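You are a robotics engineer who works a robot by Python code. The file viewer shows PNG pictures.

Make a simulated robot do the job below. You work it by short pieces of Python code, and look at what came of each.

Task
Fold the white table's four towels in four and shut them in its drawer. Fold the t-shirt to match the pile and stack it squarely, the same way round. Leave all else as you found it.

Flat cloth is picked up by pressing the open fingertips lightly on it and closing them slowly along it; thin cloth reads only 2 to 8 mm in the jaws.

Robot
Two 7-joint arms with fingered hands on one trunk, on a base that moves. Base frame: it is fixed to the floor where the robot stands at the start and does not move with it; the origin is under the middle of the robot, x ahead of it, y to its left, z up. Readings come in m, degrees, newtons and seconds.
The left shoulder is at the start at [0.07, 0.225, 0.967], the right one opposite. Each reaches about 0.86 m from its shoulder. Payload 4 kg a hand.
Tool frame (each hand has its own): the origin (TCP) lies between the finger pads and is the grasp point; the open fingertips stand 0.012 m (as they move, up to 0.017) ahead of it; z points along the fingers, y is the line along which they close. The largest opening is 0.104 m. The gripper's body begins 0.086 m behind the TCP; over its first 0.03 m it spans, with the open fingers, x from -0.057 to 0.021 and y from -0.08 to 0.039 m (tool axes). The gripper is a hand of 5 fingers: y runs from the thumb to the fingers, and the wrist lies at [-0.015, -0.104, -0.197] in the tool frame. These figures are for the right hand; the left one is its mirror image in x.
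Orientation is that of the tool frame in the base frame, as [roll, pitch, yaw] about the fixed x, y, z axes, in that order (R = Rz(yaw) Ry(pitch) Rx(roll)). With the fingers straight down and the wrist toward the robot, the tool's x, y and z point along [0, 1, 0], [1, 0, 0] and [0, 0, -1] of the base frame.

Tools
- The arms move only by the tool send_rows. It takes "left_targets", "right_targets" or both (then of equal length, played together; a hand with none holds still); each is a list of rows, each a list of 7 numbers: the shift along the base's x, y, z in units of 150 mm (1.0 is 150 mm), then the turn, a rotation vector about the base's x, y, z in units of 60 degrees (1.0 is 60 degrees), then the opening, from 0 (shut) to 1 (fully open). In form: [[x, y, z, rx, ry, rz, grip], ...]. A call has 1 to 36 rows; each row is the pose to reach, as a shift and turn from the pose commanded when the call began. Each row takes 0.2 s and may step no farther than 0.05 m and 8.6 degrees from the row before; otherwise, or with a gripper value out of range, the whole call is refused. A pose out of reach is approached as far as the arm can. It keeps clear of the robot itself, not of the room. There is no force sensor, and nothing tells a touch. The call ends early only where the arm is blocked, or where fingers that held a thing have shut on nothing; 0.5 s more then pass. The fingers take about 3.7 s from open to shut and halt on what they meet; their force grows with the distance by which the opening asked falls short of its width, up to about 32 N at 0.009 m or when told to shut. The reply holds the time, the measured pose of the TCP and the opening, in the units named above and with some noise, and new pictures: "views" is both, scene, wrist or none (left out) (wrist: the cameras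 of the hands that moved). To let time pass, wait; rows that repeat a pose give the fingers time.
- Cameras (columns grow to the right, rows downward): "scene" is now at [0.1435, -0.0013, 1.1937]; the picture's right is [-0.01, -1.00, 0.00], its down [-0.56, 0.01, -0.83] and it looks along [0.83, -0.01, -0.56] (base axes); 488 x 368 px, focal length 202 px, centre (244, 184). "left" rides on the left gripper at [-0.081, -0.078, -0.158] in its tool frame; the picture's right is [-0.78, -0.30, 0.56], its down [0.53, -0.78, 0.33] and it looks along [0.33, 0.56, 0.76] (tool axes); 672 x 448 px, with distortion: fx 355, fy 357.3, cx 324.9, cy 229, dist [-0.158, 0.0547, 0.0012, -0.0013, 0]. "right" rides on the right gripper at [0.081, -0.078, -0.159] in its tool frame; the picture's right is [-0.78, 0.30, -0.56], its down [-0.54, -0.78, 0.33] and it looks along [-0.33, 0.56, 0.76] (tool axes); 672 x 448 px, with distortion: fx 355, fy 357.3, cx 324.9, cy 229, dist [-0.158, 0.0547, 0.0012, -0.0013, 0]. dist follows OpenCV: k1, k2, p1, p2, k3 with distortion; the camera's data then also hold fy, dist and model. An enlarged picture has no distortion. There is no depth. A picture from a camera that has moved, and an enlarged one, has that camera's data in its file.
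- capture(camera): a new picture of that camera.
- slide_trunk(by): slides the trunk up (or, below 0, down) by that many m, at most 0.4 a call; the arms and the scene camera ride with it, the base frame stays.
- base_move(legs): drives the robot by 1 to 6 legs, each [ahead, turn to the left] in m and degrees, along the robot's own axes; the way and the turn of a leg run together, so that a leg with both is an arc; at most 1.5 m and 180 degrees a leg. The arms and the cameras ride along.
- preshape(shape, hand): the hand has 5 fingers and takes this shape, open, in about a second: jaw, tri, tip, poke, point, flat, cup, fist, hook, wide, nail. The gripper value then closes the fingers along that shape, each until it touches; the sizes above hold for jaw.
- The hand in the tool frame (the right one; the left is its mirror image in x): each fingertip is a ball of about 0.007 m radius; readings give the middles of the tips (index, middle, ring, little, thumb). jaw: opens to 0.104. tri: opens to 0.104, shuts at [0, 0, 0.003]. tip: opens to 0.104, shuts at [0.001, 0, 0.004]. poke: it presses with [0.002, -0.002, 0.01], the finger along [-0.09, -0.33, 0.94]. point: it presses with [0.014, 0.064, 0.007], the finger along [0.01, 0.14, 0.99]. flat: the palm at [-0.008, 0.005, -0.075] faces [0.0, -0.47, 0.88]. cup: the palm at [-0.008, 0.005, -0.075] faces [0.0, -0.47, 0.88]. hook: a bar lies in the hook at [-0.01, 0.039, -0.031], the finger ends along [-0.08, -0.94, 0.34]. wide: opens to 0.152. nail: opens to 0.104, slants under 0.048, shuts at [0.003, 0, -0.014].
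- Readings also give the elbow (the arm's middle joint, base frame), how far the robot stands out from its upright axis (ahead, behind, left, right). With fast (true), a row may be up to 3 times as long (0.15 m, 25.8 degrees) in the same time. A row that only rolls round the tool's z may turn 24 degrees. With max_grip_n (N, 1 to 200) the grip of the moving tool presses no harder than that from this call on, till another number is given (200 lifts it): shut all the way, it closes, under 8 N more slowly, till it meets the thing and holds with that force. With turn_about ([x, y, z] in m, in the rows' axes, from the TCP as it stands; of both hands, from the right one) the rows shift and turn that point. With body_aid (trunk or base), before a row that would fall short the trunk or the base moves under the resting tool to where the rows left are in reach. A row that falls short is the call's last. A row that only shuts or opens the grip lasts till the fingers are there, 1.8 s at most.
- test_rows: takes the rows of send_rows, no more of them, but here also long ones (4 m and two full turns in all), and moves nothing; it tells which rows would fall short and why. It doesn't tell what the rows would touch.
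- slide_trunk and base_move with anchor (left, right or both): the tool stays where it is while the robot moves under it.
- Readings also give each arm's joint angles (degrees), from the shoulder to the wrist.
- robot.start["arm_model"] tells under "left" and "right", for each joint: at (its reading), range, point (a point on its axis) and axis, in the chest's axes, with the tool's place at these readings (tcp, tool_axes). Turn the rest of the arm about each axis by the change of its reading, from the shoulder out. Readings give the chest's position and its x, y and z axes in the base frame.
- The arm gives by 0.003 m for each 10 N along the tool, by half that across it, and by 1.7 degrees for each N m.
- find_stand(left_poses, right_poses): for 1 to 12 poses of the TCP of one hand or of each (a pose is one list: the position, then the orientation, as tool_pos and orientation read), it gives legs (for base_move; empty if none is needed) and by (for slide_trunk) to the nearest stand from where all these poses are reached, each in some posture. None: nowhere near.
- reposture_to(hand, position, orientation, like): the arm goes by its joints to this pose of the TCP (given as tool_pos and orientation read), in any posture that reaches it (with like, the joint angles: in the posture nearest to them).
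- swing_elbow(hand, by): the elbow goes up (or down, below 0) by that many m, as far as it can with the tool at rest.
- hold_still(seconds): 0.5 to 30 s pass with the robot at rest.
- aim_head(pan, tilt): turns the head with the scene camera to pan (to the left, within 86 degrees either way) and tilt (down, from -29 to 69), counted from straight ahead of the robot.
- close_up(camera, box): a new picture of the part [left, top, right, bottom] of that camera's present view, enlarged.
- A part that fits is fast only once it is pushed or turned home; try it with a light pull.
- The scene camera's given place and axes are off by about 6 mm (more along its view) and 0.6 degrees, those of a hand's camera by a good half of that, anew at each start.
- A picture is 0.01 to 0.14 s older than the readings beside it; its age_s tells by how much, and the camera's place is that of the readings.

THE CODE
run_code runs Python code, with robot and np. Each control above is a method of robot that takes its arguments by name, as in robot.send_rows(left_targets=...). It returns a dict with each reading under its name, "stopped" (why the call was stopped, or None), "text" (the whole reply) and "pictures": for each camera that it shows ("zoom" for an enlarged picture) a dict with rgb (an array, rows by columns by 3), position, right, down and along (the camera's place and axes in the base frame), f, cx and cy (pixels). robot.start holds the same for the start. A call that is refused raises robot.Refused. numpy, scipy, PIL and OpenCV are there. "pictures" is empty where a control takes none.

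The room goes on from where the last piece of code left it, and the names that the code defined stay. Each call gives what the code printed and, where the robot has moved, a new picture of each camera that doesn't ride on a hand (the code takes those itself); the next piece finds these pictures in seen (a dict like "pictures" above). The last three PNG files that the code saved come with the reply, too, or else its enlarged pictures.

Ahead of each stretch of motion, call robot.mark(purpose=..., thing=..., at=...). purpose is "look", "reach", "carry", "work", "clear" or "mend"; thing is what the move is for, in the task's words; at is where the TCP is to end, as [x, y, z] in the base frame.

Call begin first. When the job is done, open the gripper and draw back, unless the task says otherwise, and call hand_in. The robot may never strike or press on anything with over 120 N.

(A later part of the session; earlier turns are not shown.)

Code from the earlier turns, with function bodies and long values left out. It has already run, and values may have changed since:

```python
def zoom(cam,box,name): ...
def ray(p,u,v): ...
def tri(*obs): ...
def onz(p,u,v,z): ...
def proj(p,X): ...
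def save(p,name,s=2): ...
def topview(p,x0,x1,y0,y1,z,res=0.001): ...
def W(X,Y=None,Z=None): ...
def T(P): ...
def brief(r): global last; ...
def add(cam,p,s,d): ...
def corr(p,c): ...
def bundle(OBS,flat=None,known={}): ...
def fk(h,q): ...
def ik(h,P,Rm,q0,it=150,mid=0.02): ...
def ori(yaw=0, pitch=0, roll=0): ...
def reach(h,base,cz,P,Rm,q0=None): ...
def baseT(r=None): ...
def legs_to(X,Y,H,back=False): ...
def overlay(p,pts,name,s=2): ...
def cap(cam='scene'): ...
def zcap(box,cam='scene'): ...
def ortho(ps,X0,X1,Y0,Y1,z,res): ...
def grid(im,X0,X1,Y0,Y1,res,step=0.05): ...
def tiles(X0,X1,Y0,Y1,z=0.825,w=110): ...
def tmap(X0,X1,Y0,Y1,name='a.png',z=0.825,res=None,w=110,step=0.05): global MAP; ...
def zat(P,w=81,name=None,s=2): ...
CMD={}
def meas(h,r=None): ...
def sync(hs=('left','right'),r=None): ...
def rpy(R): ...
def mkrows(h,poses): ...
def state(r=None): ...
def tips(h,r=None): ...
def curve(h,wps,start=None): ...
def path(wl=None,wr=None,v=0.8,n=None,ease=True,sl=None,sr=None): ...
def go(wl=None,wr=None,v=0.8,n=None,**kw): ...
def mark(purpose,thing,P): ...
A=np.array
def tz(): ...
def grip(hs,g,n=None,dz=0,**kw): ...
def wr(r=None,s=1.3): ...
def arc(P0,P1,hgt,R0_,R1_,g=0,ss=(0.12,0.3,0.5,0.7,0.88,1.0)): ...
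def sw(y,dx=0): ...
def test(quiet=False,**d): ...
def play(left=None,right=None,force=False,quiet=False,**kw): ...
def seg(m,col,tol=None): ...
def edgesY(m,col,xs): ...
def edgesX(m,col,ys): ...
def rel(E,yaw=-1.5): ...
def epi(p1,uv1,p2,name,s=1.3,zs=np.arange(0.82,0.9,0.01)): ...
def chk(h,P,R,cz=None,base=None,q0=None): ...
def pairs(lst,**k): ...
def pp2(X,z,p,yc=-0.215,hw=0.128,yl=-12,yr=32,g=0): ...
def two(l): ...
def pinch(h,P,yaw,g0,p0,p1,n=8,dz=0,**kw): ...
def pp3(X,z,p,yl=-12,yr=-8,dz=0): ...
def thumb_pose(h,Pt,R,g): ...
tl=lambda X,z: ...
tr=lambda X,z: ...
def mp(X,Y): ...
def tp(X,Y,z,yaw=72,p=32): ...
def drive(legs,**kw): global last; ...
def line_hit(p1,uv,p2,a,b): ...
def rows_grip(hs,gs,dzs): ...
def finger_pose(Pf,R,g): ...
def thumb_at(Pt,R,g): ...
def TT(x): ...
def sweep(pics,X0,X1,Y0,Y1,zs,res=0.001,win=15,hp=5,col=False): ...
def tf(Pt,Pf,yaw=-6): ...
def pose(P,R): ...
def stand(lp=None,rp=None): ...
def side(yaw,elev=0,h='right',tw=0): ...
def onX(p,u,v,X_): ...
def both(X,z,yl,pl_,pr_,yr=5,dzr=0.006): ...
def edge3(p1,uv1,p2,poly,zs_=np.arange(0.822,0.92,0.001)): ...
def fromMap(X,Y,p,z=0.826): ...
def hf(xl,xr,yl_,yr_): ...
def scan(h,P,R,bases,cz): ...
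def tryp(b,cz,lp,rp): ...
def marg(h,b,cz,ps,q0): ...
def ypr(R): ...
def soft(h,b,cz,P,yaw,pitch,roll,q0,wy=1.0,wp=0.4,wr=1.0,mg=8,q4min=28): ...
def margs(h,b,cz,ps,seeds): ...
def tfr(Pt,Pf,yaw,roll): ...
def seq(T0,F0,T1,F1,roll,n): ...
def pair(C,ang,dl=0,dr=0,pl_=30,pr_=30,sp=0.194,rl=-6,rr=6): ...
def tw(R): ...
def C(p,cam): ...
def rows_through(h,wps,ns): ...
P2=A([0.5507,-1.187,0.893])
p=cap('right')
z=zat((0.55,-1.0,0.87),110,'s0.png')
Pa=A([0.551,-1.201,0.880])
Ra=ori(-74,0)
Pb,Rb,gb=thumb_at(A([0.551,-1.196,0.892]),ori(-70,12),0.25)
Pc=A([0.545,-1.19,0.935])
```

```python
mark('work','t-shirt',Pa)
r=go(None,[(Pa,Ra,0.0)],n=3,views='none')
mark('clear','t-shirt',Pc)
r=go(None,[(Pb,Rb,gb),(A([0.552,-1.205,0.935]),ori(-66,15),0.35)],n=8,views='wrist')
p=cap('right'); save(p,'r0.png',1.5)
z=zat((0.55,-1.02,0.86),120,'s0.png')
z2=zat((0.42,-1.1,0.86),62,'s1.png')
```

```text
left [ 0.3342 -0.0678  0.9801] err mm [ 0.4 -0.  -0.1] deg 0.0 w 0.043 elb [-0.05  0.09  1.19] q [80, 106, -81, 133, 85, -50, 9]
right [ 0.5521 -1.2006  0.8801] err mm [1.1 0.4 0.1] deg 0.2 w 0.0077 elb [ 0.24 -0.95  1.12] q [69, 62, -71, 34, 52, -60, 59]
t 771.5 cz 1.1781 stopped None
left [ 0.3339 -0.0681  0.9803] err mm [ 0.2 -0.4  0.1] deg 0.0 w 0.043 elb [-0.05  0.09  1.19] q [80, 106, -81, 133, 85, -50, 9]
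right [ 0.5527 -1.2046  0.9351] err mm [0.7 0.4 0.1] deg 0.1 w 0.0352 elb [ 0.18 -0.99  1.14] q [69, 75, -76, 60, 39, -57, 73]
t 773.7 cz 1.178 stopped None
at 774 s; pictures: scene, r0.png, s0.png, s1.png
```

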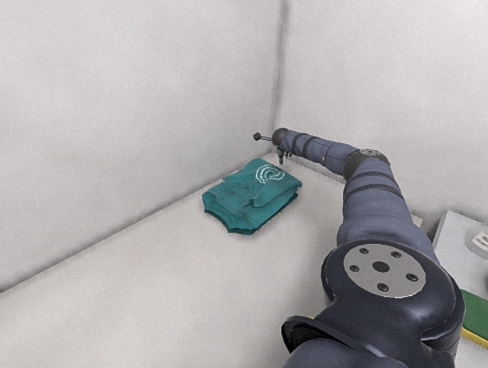

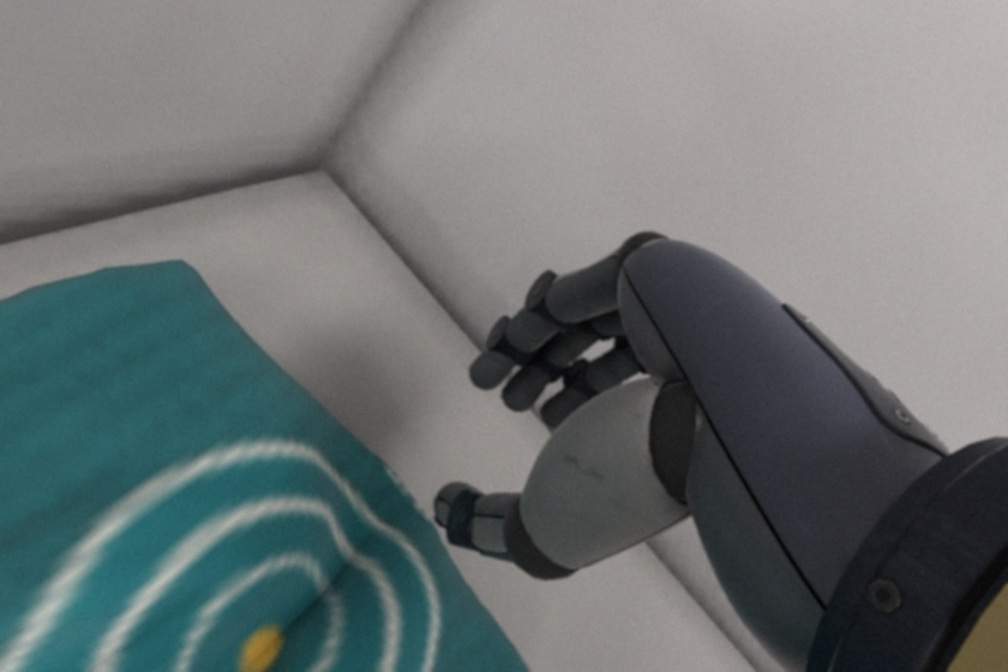

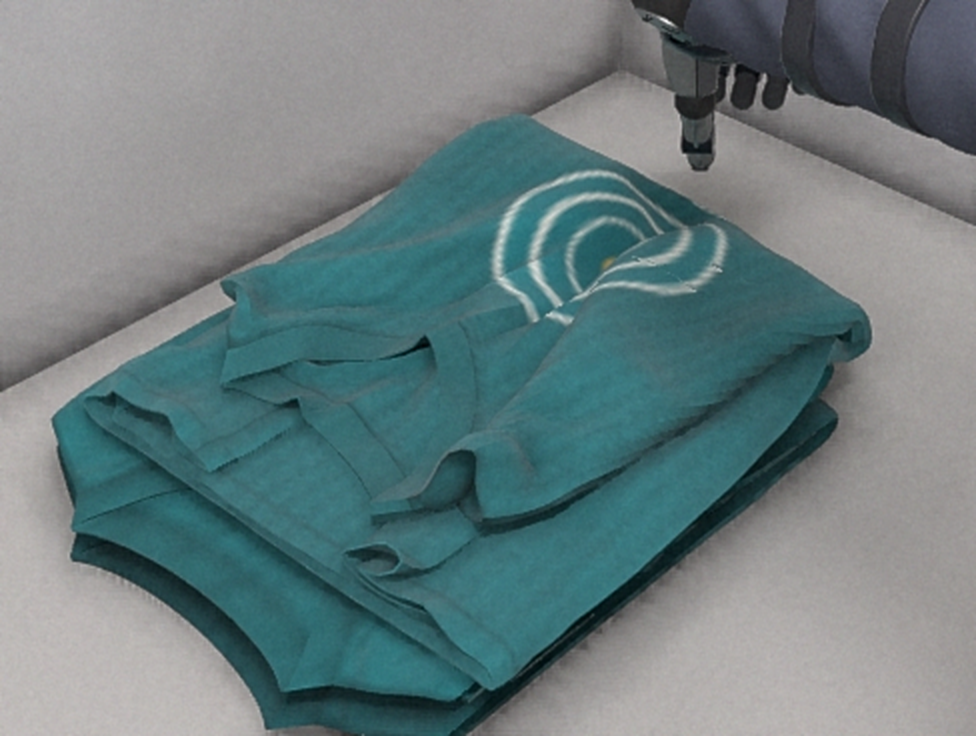

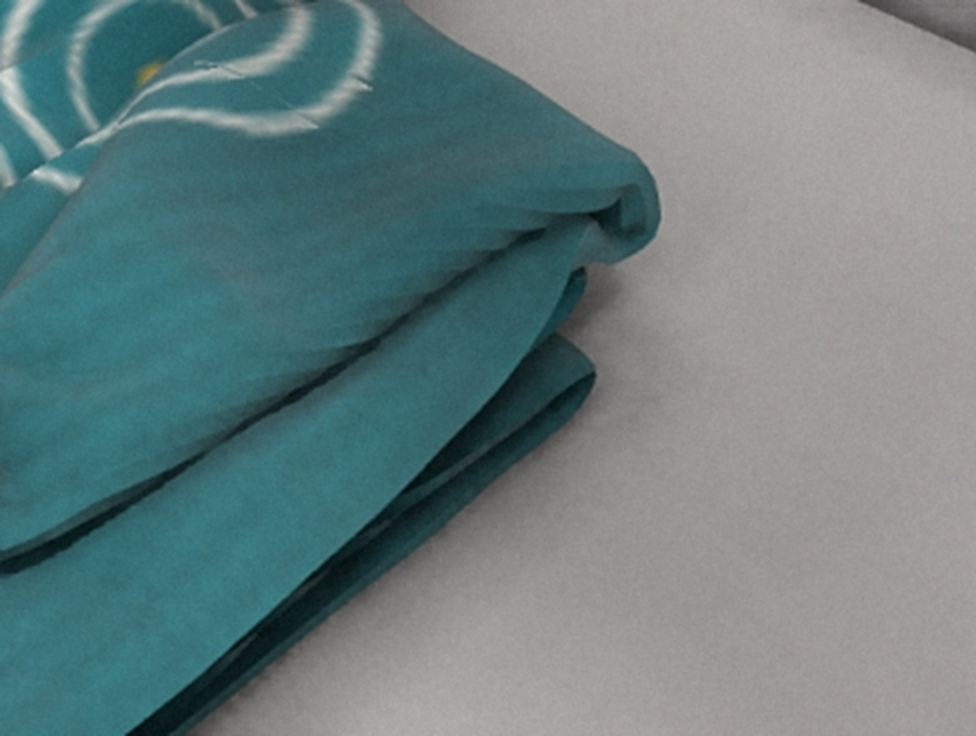

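```python
ks=[k for k in globals() if not k.startswith('_')]
print(ks[-120:])
print(baseT())
```

```text
['Rt', 'Pt', 'P_', 'R_', 'Rr', 'tf', 'xf', 'zr2', 'zl2', 'zs2', 'wl2', 'pose', 'stand', 'X_', 'Y', 'H', 'dx', 'dy', 'ok', 'zp', 'k_', 'a_', 'b_', 'onX', 'side', 'n_', 'YL', 'YR', 'both', 'w1', 'w2', 'Rl', 'Rr_', 'dl', 'dr', 'Ru', 'zs', 'edge3', 's2', 'nrm', 'F0', 'w0', 'F1', 'Th', 'Ff', 'y', 'nl', 'TL', 'FR', 'TR', 'up', 'w', 'fromMap', 'hf', 'lp', 'rp', 'ii', 'itertools', 'scan', 't0', 'tryp', 'RG', 'marg', 'YZ', 'LP', 'RP', 'ql0', 'qr0', 'res', 'by', 'b1', 'b2', 'ml', 'ql', 'mr', 'qr', 'zs3', 'el_', 'er_', 'R', 'bb', 'ypr', 'soft', 'margs', 'tfr', 'hl', 'hr', 'seq', 'TL1', 'FL1', 'TR1', 'FR1', 'way', 'hd', 'tw', 'e2', 'o2', 'el2', 'linecache', 'gc', 'types', 'fn', 'src', 'off', 'dz', 'OL', 'OR', 'SW', 'rows_through', 'yw', 'nv', 'T0', 'g0', 'pit', 'P2', 'Pa', 'Ra', 'Pb', 'gb', 'Pc']
[-0.023  -0.4602  3.5   ]
at 774 s; pictures: none, as the robot has not moved
```

```python
mark('mend','t-shirt shoulders',[0.44,-0.85,0.975])
wr_=[(A([0.54,-1.15,0.97]),ori(-66,10,2),0.4),(A([0.44,-0.85,0.975]),ori(-55,4,8),0.45)]
r=go(None,wr_,v=0.8,views='wrist')
prA=C(r['pictures']['right'],'right'); save(prA,'r0.png',1.5)
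zA=zat((0.55,-0.95,0.87),110,'s0.png')
```

```text
left [ 0.334  -0.068   0.9802] err mm [ 0.2 -0.3  0. ] deg 0.0 w 0.043 elb [-0.05  0.09  1.19] q [80, 106, -81, 133, 85, -50, 9]
right [ 0.4404 -0.8501  0.9749] err mm [ 0.4 -0.1 -0.1] deg 0.4 w 0.045 elb [ 0.13 -1.    1.16] q [65, 85, -68, 133, 45, -94, 107]
t 776.1 cz 1.178 stopped None
at 776 s; pictures: scene, r0.png, s0.png
```

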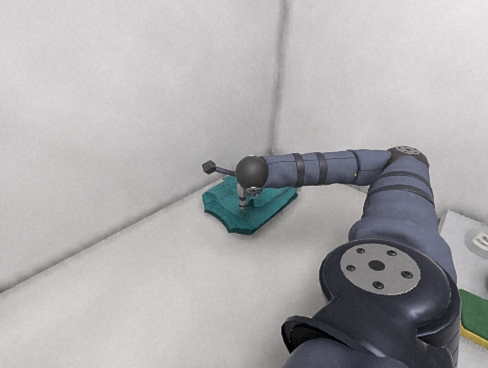

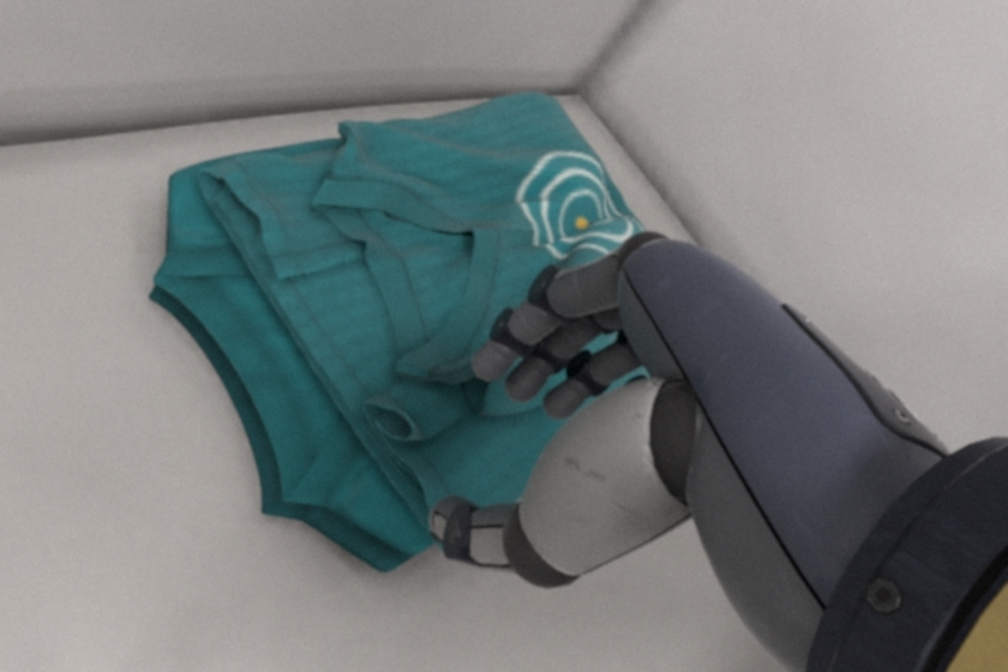

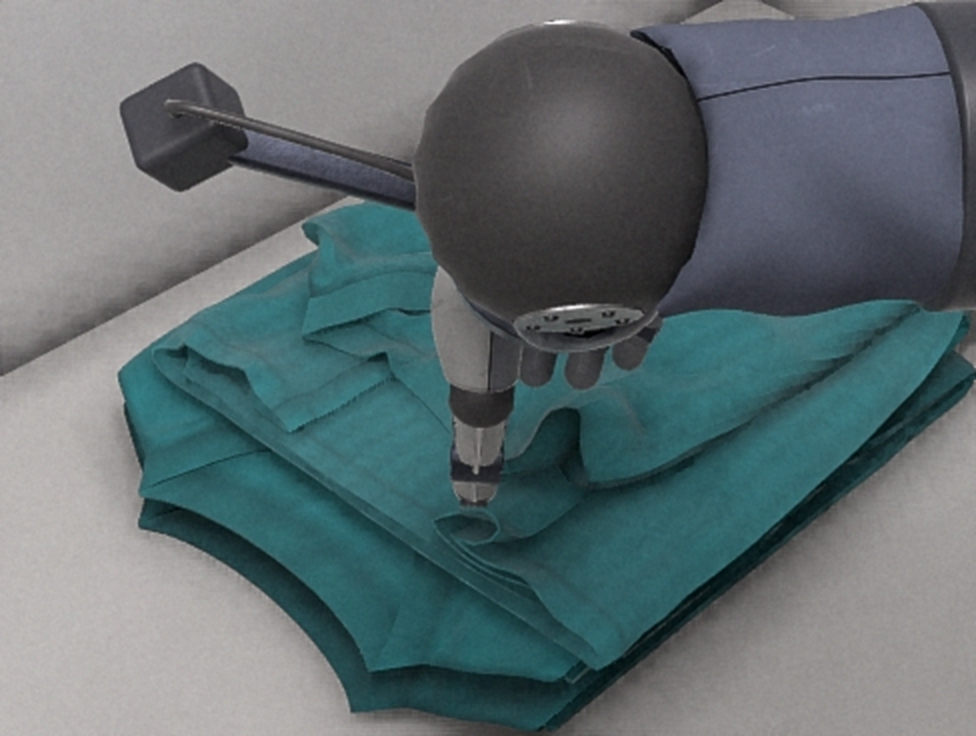

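```python
pts=dict(neckfar=((222,385),(312,205)),necknear=((372,520),(397,368)),shfar=((222,283),(340,124)),shnear=((482,518),(485,415)),pfar=((72,530),(154,282)),pnear=((283,690),(284,501)),hemfar=((85,398),(200,171)),dot=((607,264),(582,222)))
for k,(a_,b_) in pts.items():
    print(k,TT(tri((z,a_[0]/2,a_[1]/2),(prA,b_[0]/1.5,b_[1]/1.5))))
print(T(onz(z,462/2,449/2,0.895)),T(onz(z,455/2,505/2,0.875)))
bb=[-0.086,-0.503,-49]
ql=A([60,70,-70,50,60,-40,20.]);qr=A([65,85,-68,100,45,-80,90.])
for P,o in [((0.655,-0.90,0.885),(-84,20,-2)),((0.655,-0.935,0.885),(-84,20,-2)),((0.66,-0.85,0.89),(-88,22,-2))]:
    ql,e2,o2,el2=soft('left',bb,1.178,A(P),*o,ql,mg=6,q4min=25);print(P,round(e2,3),o2,ql.round(0))
for P,o in [((0.46,-0.88,0.885),(-70,20,8)),((0.465,-0.925,0.885),(-70,20,8)),((0.44,-0.85,0.89),(-70,18,10))]:
    qr,e2,o2,el2=soft('right',bb,1.178,A(P),*o,qr,mg=6,q4min=25);print(P,round(e2,3),o2,qr.round(0))
```

```text
neckfar (array([ 0.6276, -0.9048,  0.8682]), [0.0003, 0.0003])
necknear (array([ 0.5061, -0.8974,  0.8639]), [0.0016, 0.0016])
shfar (array([ 0.6707, -0.9417,  0.892 ]), [0.0007, 0.0007])
shnear (array([ 0.4536, -0.915 ,  0.8898]), [0.0012, 0.0012])
pfar (array([ 0.6203, -0.803 ,  0.8391]), [0.0, 0.0])
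pnear (array([ 0.4717, -0.8104,  0.8427]), [0.0, 0.0])
hemfar (array([ 0.6754, -0.8518,  0.8614]), [0.0006, 0.0006])
dot (array([ 0.5496, -1.1126,  0.8825]), [0.0005, 0.0005])
[ 0.4876 -0.9357  0.895 ] [ 0.4781 -0.9221  0.875 ]
(0.655, -0.9, 0.885) 0.0 [-83.  21.  -1.] [ 71.  28. -67.  25. 124. -44. -67.]
(0.655, -0.935, 0.885) 0.0 [-81.  26.   2.] [ 70.  25. -66.  25. 127. -34. -70.]
(0.66, -0.85, 0.89) 0.0 [-88.  22.  -2.] [ 69.  36. -66.  32. 128. -49. -71.]
(0.46, -0.88, 0.885) 0.0 [-69.  19.   9.] [ 70. -17. -90.  54.  14. -81. 102.]
(0.465, -0.925, 0.885) 0.0 [-70.  20.   8.] [ 71. -17. -89.  47.  14. -76.  99.]
(0.44, -0.85, 0.89) 0.0 [-70.  18.  10.] [ 64. -16. -82.  63.   4. -89.  99.]
at 776 s; pictures: none, as the robot has not moved
```

```python
r=drive([[-0.118,0],[0,-24],[0.066,-28.5]],anchor='right');state()
r=robot.aim_head(pan=8,tilt=36);last=r
zB=zat((0.55,-0.95,0.87),110,'s0.png')
```

```text
base [ -0.0843  -0.5095 -50.    ] stopped None
left [ 0.4419 -0.5584  0.9804] err mm [0. 0. 0.] deg 0.0 w 0.043 elb [ 0.34 -0.16  1.2 ] q [78, 106, -80, 133, 85, -50, 10]
right [ 0.442  -0.8477  0.9747] err mm [0. 0. 0.] deg 0.0 w 0.045 elb [ 0.06 -0.89  1.12] q [79, -12, -78, 66, 35, -84, 82]
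t 787.2 cz 1.1787 stopped None
at 789 s; pictures: scene, s0.png
```

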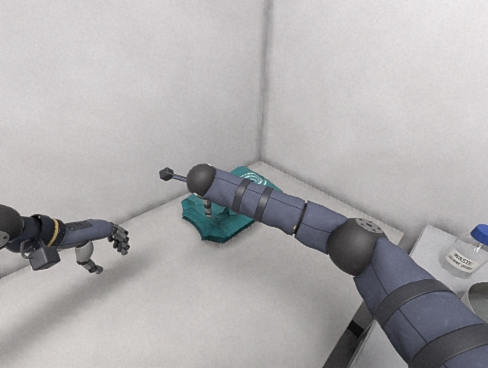

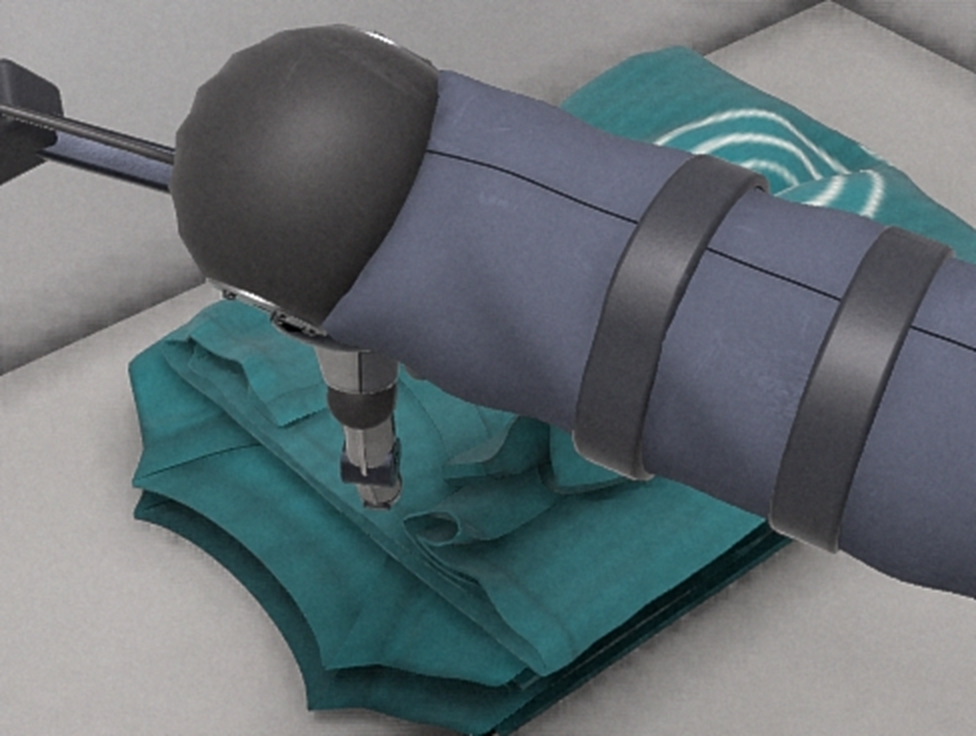

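```python
wl=[(A([0.56,-0.70,0.975]),ori(-74,8,0),0.42),thumb_at(A([0.645,-0.84,0.93]),ori(-82,18,-2),0.42),thumb_at(A([0.655,-0.885,0.908]),ori(-82,23,-1),0.42)]
wr_=[(A([0.442,-0.855,0.965]),ori(-58,8,8),0.44),thumb_at(A([0.445,-0.855,0.93]),ori(-64,16,8),0.42),thumb_at(A([0.458,-0.875,0.908]),ori(-68,22,8),0.42)]
mark('mend','t-shirt shoulders',wr_[-1][0])
r=go(wl,wr_,v=0.7,views='wrist')
prB=C(r['pictures']['right'],'right');plB=C(r['pictures']['left'],'left')
save(prB,'r0.png',1.5);save(plB,'l0.png',1.5)
zB=zat((0.55,-0.93,0.87),100,'s0.png')
print(tips('left'),tips('right'))
```

```text
left [ 0.6587 -0.9112  0.9224] err mm [ 0.  -0.1 -0. ] deg 0.3 w 0.043 elb [ 0.44 -0.52  1.09] q [71, 34, -63, 36, 115, -41, -56]
right [ 0.4675 -0.8998  0.9218] err mm [-0.   0.  -0.1] deg 0.2 w 0.0439 elb [ 0.07 -0.85  1.1 ] q [76, -18, -93, 53, 19, -80, 101]
t 791.9 cz 1.1789 stopped None
[[ 0.656  -0.9387  0.9299]
 [ 0.674  -0.9371  0.929 ]
 [ 0.6896 -0.9342  0.9334]
 [ 0.7048 -0.9296  0.9444]
 [ 0.6546 -0.8869  0.9081]] [[ 0.4842 -0.9237  0.9295]
 [ 0.4683 -0.9307  0.9278]
 [ 0.4528 -0.9364  0.929 ]
 [ 0.4367 -0.9411  0.9397]
 [ 0.4579 -0.8748  0.9081]]
at 792 s; pictures: scene, r0.png, l0.png, s0.png
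```

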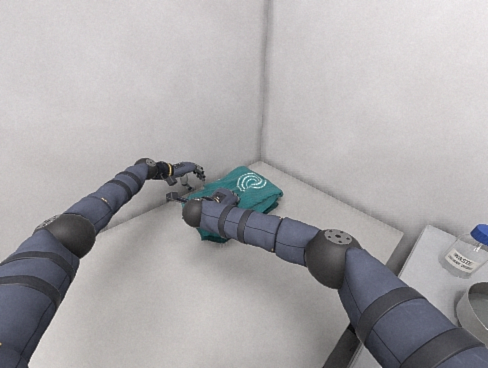

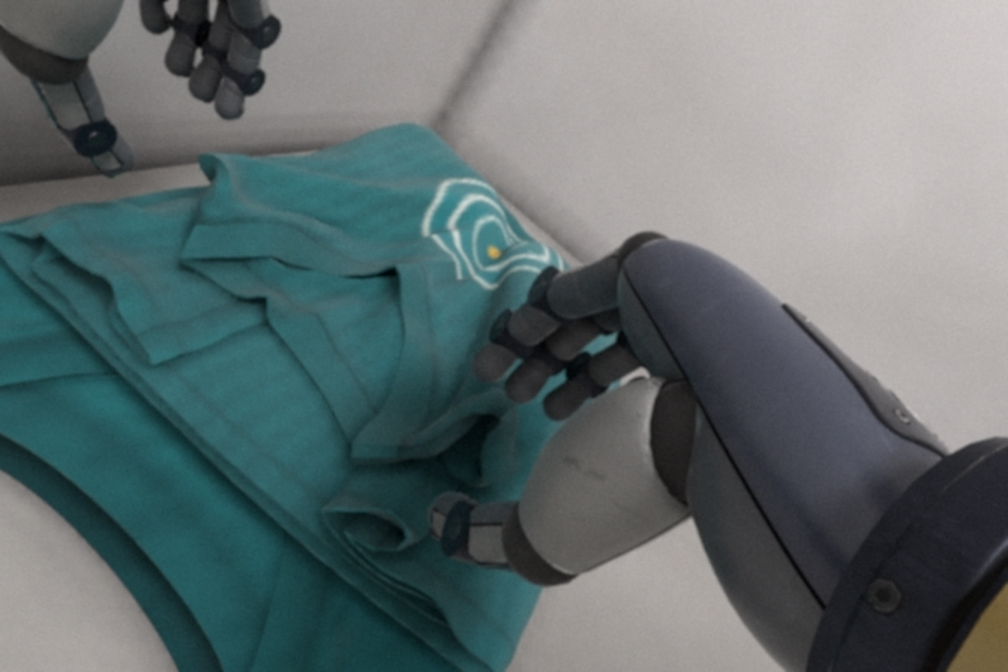

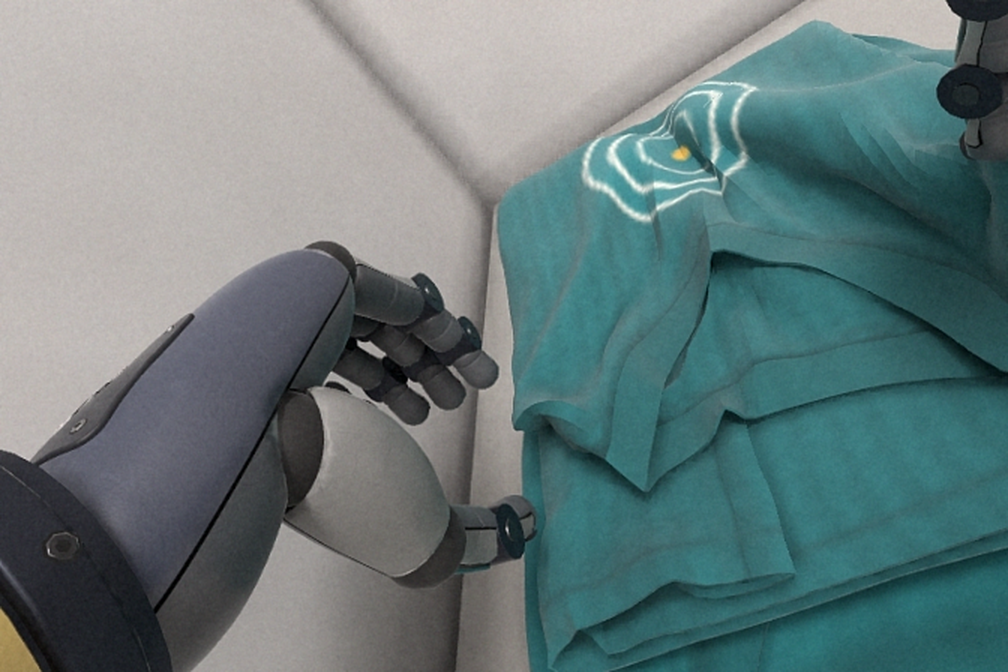

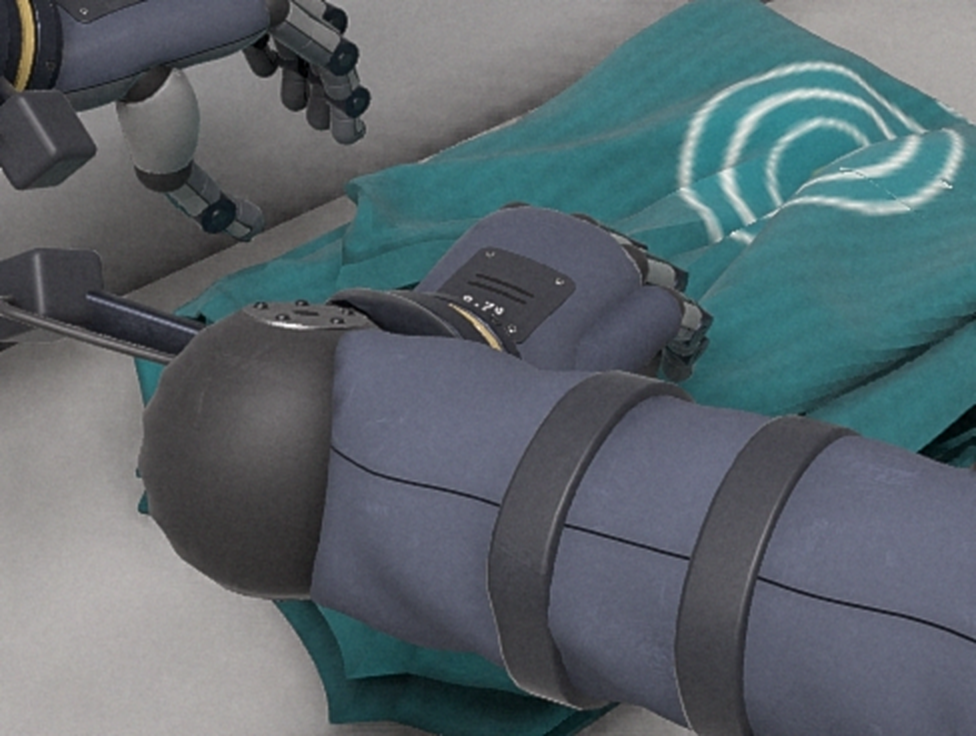

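```python
print('tip',TT(tri((plB,513/1.5,425/1.5),(prB,200/1.5,157/1.5))))
print('neckfar',TT(tri((plB,645/1.5,492/1.5),(prB,181/1.5,259/1.5))))
print('flap corner',TT(tri((plB,794/1.5,575/1.5),(prB,152/1.5,363/1.5))))
print('necknear',TT(tri((prA,397/1.5,368/1.5),(prB,352/1.5,455/1.5),(z,372/2,520/2))))
print('tunnel top',TT(tri((prB,485/1.5,417/1.5),(z,462/2,451/2))))
print('corner',TT(tri((prB,482/1.5,485/1.5),(z,482/2,518/2))))
print('loop',TT(tri((prB,326/1.5,513/1.5),(z,343/2,553/2))))
zl=zcap([320,240,470,340],'left');save(zl,'l0.png',1.5)
zr=zcap([220,250,370,350],'right');save(zr,'r0.png',1.5)
```

```text
tip (array([ 0.6655, -0.9378,  0.8987]), [0.0016, 0.0016])
neckfar (array([ 0.6196, -0.8977,  0.88  ]), [0.0007, 0.0007])
flap corner (array([ 0.5812, -0.8581,  0.8712]), [0.0006, 0.0006])
necknear (array([ 0.5046, -0.8961,  0.8669]), [0.0012, 0.0012, 0.0023])
tunnel top (array([ 0.473 , -0.9203,  0.9125]), [0.0001, 0.0001])
corner (array([ 0.455 , -0.9156,  0.8875]), [0.0003, 0.0003])
loop (array([ 0.493 , -0.8656,  0.8722]), [0.0002, 0.0002])
at 792 s; pictures: l0.png, r0.png
```

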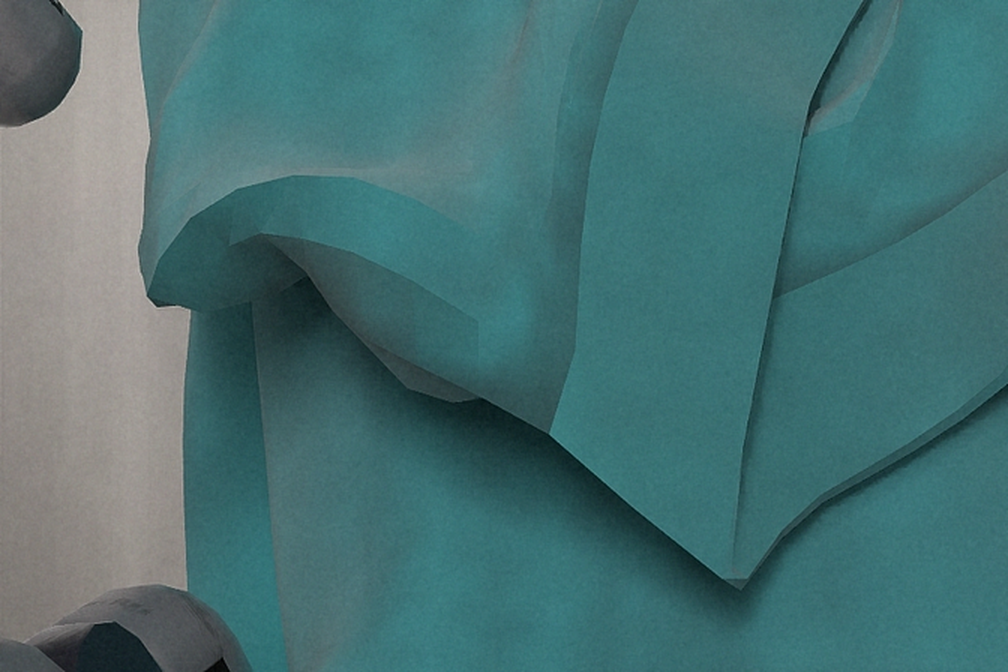

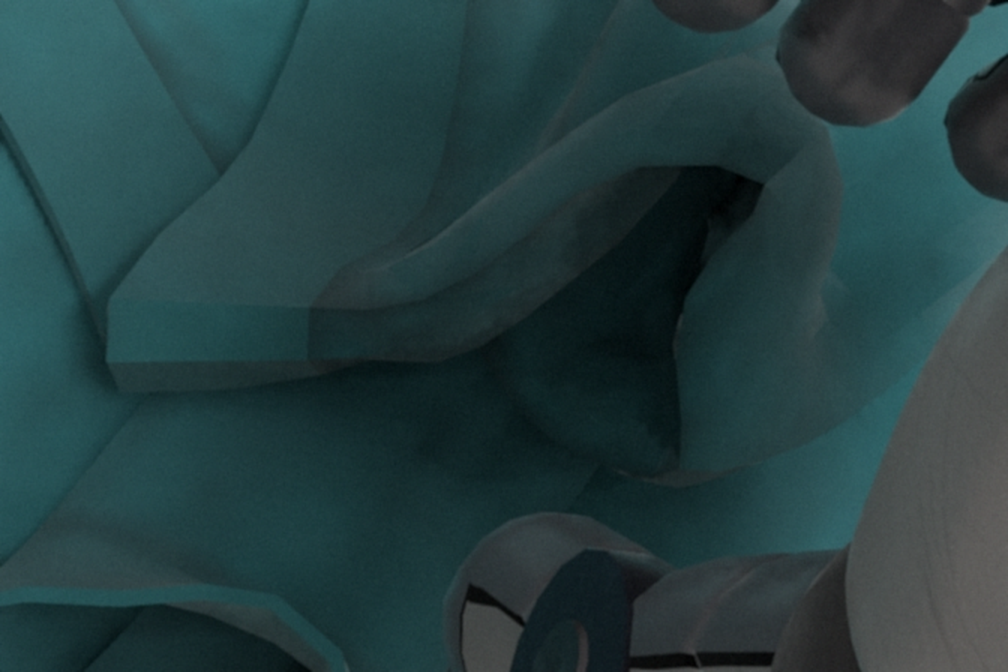

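```python
bb=baseT();ql=A(last['left_joint angles'],float);qr=A(last['right_joint angles'],float)
Rl=ori(-80,29,2);Rr=ori(-72,27,8)
wl=[thumb_at(A([0.652,-0.905,0.884]),ori(-81,27,1),0.42),thumb_at(A([0.654,-0.942,0.881]),Rl,0.40)]
wr_=[thumb_at(A([0.460,-0.893,0.884]),ori(-70,25,8),0.42),thumb_at(A([0.464,-0.921,0.880]),Rr,0.42)]
for w in wl: ql=chk('left',w[0],w[1],q0=ql)
for w in wr_: qr=chk('right',w[0],w[1],q0=qr)
pp=path(wl,wr_,v=0.25);ok=test(**pp);print(ok,len(pp['left']))
if ok:
    r=play(**pp,views='wrist')
    print(tips('left'),tips('right'))
    save(r['pictures']['right'],'r0.png',1.5);save(r['pictures']['left'],'l0.png',1.5)
```

```text
left [ 0.656 -0.93   0.9  ] e 0.0 [ 67.  31. -60.  35. 117. -35. -62.] [ 0.43 -0.52  1.07]
left [ 0.658 -0.965  0.898] e 0.0 [ 70.  21. -55.  19. 120. -35. -73.] [ 0.4  -0.58  1.08]
right [ 0.468 -0.917  0.899] e 0.0 [ 74. -20. -96.  48.  15. -78. 104.] [ 0.08 -0.85  1.09]
right [ 0.471 -0.945  0.896] e 0.0 [ 73. -21. -97.  41.  14. -75. 105.] [ 0.08 -0.84  1.09]
right hand would fall short: row 5, 6 (row 5: the arm would meet the robot's body; short by 0.004 m and 0.0 degrees; the last pose is in reach with the trunk moved by -0.1 m; with body_aid the robot looks for a place from which the rows are in reach)
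False 6
at 792 s; pictures: scene
```

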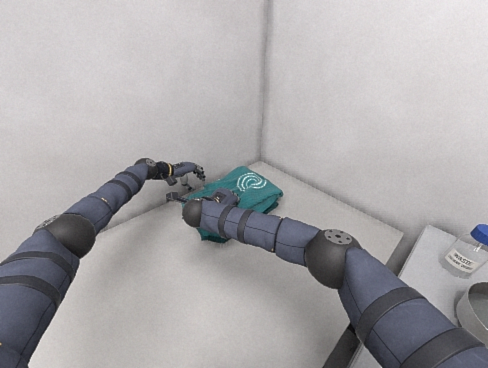

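```python
for o in [(-70,24,12),(-72,27,14),(-66,24,10),(-68,22,8),(-64,26,8),(-75,24,14)]:
    Rr=ori(*o)
    wr_=[thumb_at(A([0.460,-0.893,0.884]),ori((o[0]-68)/2,(o[1]+22)/2,(o[2]+8)/2),0.42),thumb_at(A([0.464,-0.921,0.880]),Rr,0.42)]
    print(o,test(**path(wl,wr_,v=0.25)))
```

```text
(-70, 24, 12) True
(-72, 27, 14) True
(-66, 24, 10) True
(-68, 22, 8) True
(-64, 26, 8) True
(-75, 24, 14) True
at 792 s; pictures: scene
```

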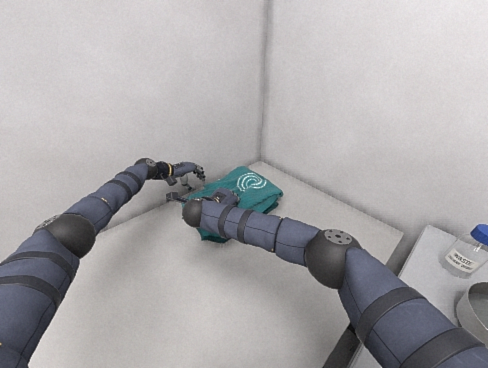

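```python
Rr=ori(-70,26,12)
wr_=[thumb_at(A([0.460,-0.893,0.884]),ori(-69,24,10),0.42),thumb_at(A([0.464,-0.921,0.880]),Rr,0.42)]
r=go(wl,wr_,v=0.25,views='wrist')
print(tips('left'),tips('right'))
save(r['pictures']['right'],'r0.png',1.5);save(r['pictures']['left'],'l0.png',1.5)
```

```text
left [ 0.6582 -0.9648  0.897 ] err mm [ 0.2  0.6 -0.6] deg 0.2 w 0.0426 elb [ 0.4  -0.58  1.08] q [70, 21, -54, 18, 119, -36, -73]
right [ 0.4727 -0.9448  0.895 ] err mm [ 0.5  0.4 -0.7] deg 0.2 w 0.0438 elb [ 0.06 -0.86  1.08] q [72, -16, -93, 48, 9, -72, 105]
t 793.6 cz 1.1783 stopped None
[[ 0.6565 -0.9916  0.907 ]
 [ 0.6744 -0.989   0.907 ]
 [ 0.6895 -0.9847  0.912 ]
 [ 0.7037 -0.9782  0.9233]
 [ 0.6537 -0.9423  0.8802]] [[ 0.4884 -0.9683  0.9052]
 [ 0.4728 -0.9754  0.9026]
 [ 0.4571 -0.981   0.9027]
 [ 0.4402 -0.9851  0.9122]
 [ 0.4645 -0.9205  0.8793]]
at 794 s; pictures: scene, r0.png, l0.png
```

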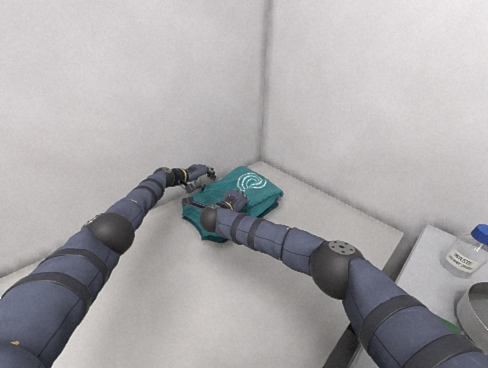

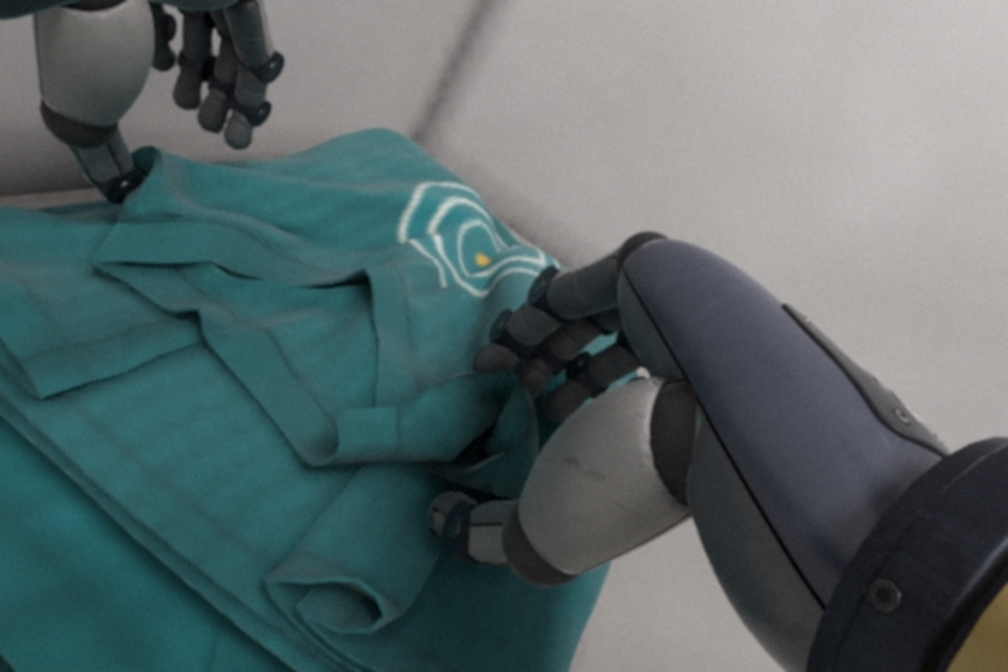

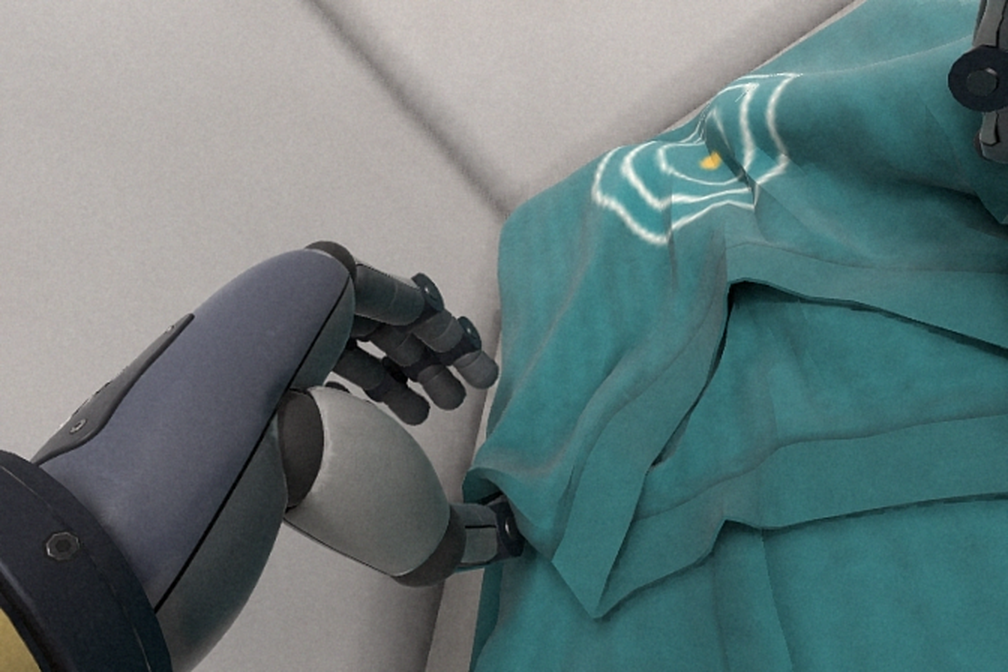

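```python
zr=zcap([230,220,440,360],'right');save(zr,'r0.png',1.5)
zs=zat((0.46,-0.93,0.885),70,'s0.png')
pr=cap('right')
for zz in (0.875,0.885,0.895): print(zz,T(onz(pr,428/1.5,467/1.5,zz)),T(onz(pr,515/1.5,497/1.5,zz)),T(onz(pr,520/1.5,385/1.5,zz)))
```

```text
0.875 [ 0.4834 -0.9352  0.875 ] [ 0.4505 -0.9523  0.875 ] [ 0.4775 -1.0216  0.875 ]
0.885 [ 0.4823 -0.9248  0.885 ] [ 0.4517 -0.9406  0.885 ] [ 0.4768 -1.0049  0.885 ]
0.895 [ 0.4811 -0.9143  0.895 ] [ 0.453  -0.9289  0.895 ] [ 0.4761 -0.9882  0.895 ]
at 794 s; pictures: r0.png, s0.png
```

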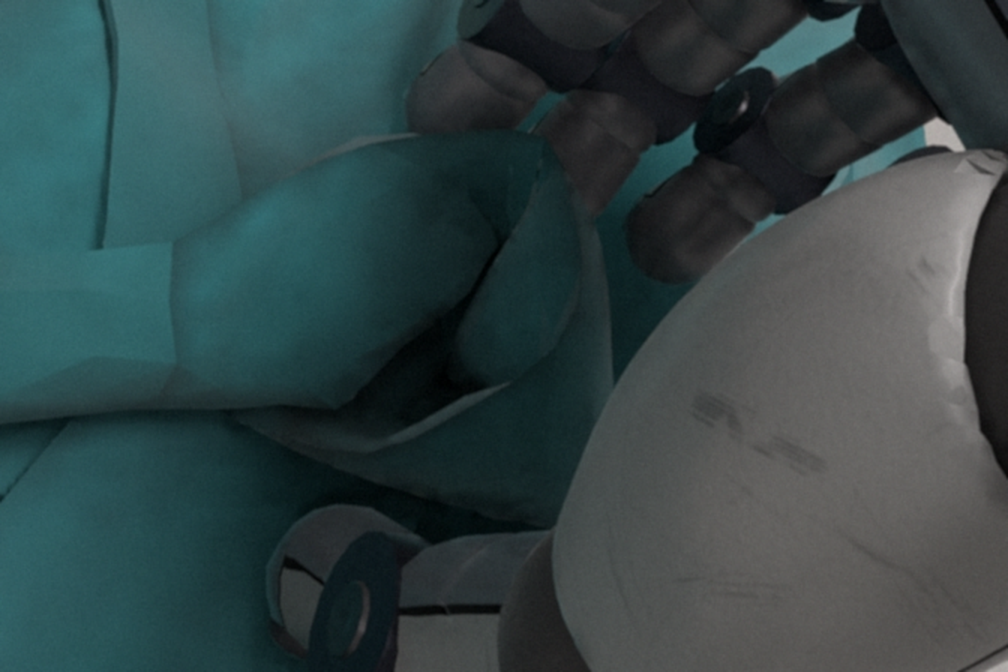

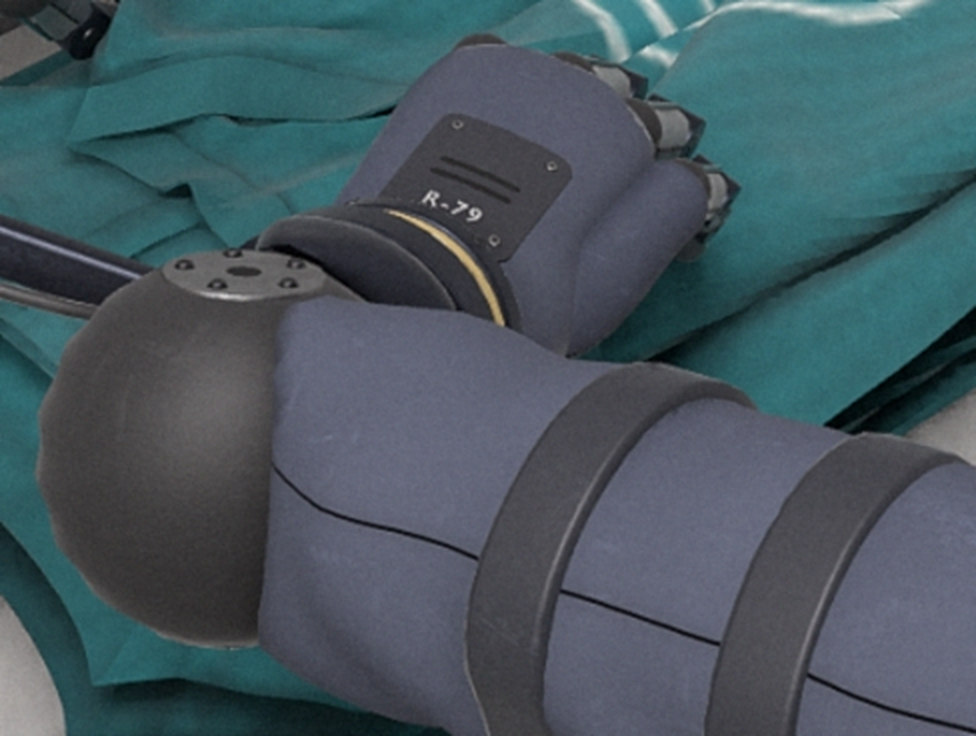

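```python
wl=[thumb_at(A([0.653,-0.944,0.881]),ori(-80,29,2),0.32),thumb_at(A([0.653,-0.946,0.882]),ori(-80,29,2),0.16),thumb_at(A([0.653,-0.945,0.885]),ori(-80,29,2),0)]
wr_=[thumb_at(A([0.464,-0.935,0.881]),ori(-70,27,12),0.30),thumb_at(A([0.464,-0.938,0.884]),ori(-70,27,12),0.15),thumb_at(A([0.464,-0.936,0.889]),ori(-70,27,12),0)]
r=play(left=rows_through('left',wl+[wl[-1]],[3,4,4,1]),right=rows_through('right',wr_+[wr_[-1]],[3,4,4,1]),views='wrist')
print(tips('left'),tips('right'))
save(r['pictures']['right'],'r0.png',1.5);save(r['pictures']['left'],'l0.png',1.5)
```

```text
left [ 0.6541 -0.9501  0.8912] err mm [ 0.3  0.4 -0.3] deg 0.3 w 0.0056 elb [ 0.42 -0.54  1.07] q [66, 27, -56, 30, 117, -32, -66]
right [ 0.4654 -0.9414  0.8949] err mm [-0.   0.3 -0.3] deg 0.2 w 0.0059 elb [ 0.06 -0.87  1.08] q [71, -14, -93, 52, 8, -74, 106]
t 796.5 cz 1.1783 stopped None
[[ 0.6443 -0.9616  0.892 ]
 [ 0.6675 -0.9591  0.8944]
 [ 0.6815 -0.9516  0.8949]
 [ 0.6959 -0.944   0.9071]
 [ 0.6551 -0.9558  0.9001]] [[ 0.4756 -0.95    0.8979]
 [ 0.4598 -0.9545  0.8937]
 [ 0.4423 -0.9579  0.8923]
 [ 0.4257 -0.9622  0.901 ]
 [ 0.4666 -0.9381  0.894 ]]
at 797 s; pictures: scene, r0.png, l0.png
```

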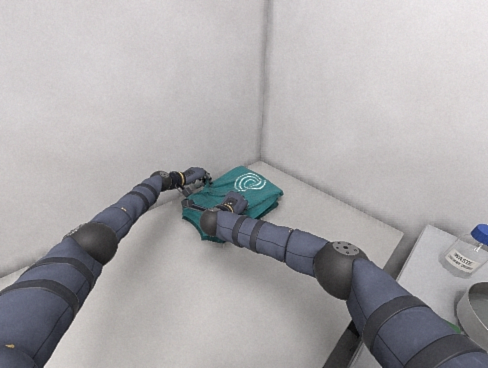

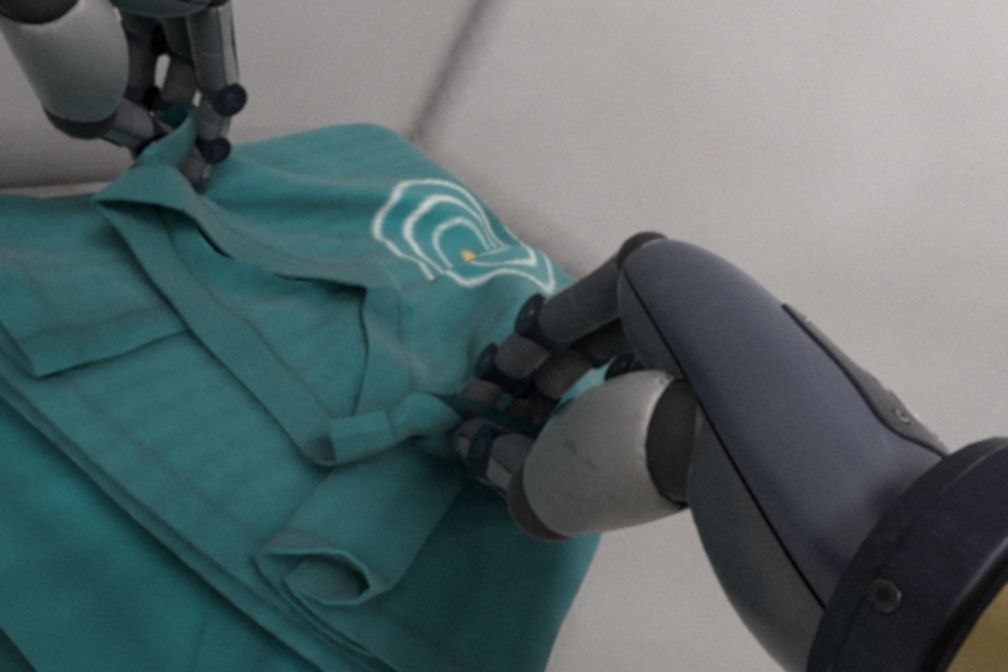

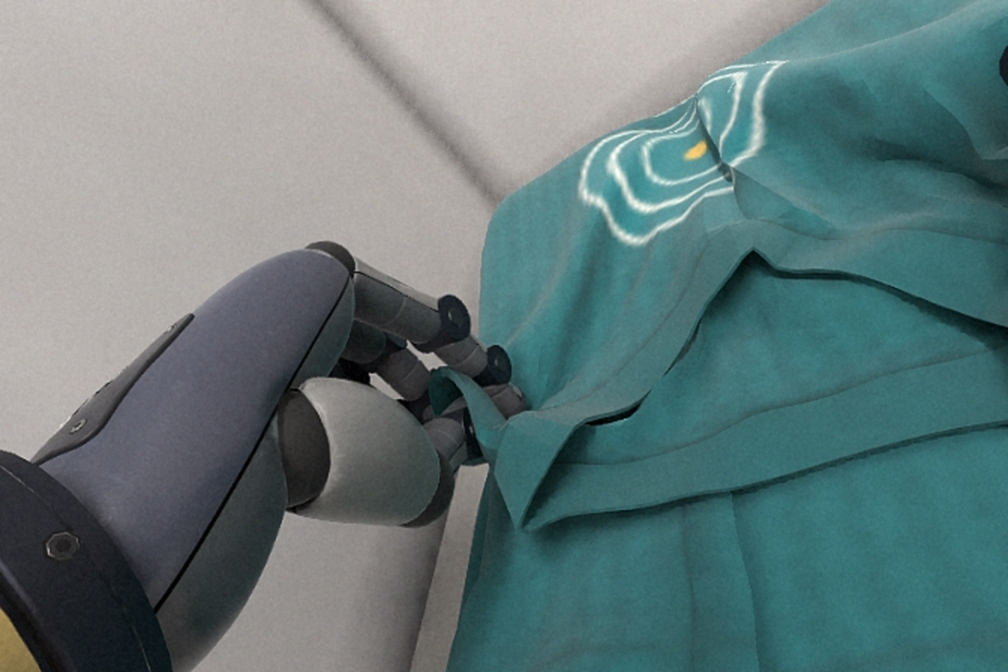

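```python
Pl=CMD['left'][0].copy();Pr=CMD['right'][0].copy()
mark('work','t-shirt',[0.436,-0.845,0.90])
wl=[(Pl+[0.003,0.008,0.025],ori(-82,30,1),0),(Pl+[0.010,0.055,0.042],ori(-85,32,0),0)]
wr_=[(Pr+[-0.008,0.008,0.024],ori(-70,28,13),0),(Pr+[-0.026,0.050,0.040],ori(-72,28,14),0)]
r=go(wl,wr_,n=9,views='wrist')
prC=C(r['pictures']['right'],'right');plC=C(r['pictures']['left'],'left')
save(prC,'r0.png',1.5);save(plC,'l0.png',1.5)
zs=zat((0.55,-1.02,0.87),115,'s0.png')
```

```text
left [ 0.6641 -0.8961  0.9335] err mm [ 0.2 -0.6 -0. ] deg 0.3 w 0.0038 elb [ 0.44 -0.49  1.07] q [65, 37, -54, 39, 124, -41, -70]
right [ 0.4398 -0.8919  0.9349] err mm [ 0.4 -0.3 -0.3] deg 0.1 w 0.0032 elb [ 0.05 -0.88  1.08] q [73, -12, -92, 68, 7, -89, 108]
t 799.4 cz 1.1792 stopped None
at 800 s; pictures: scene, r0.png, l0.png, s0.png
```

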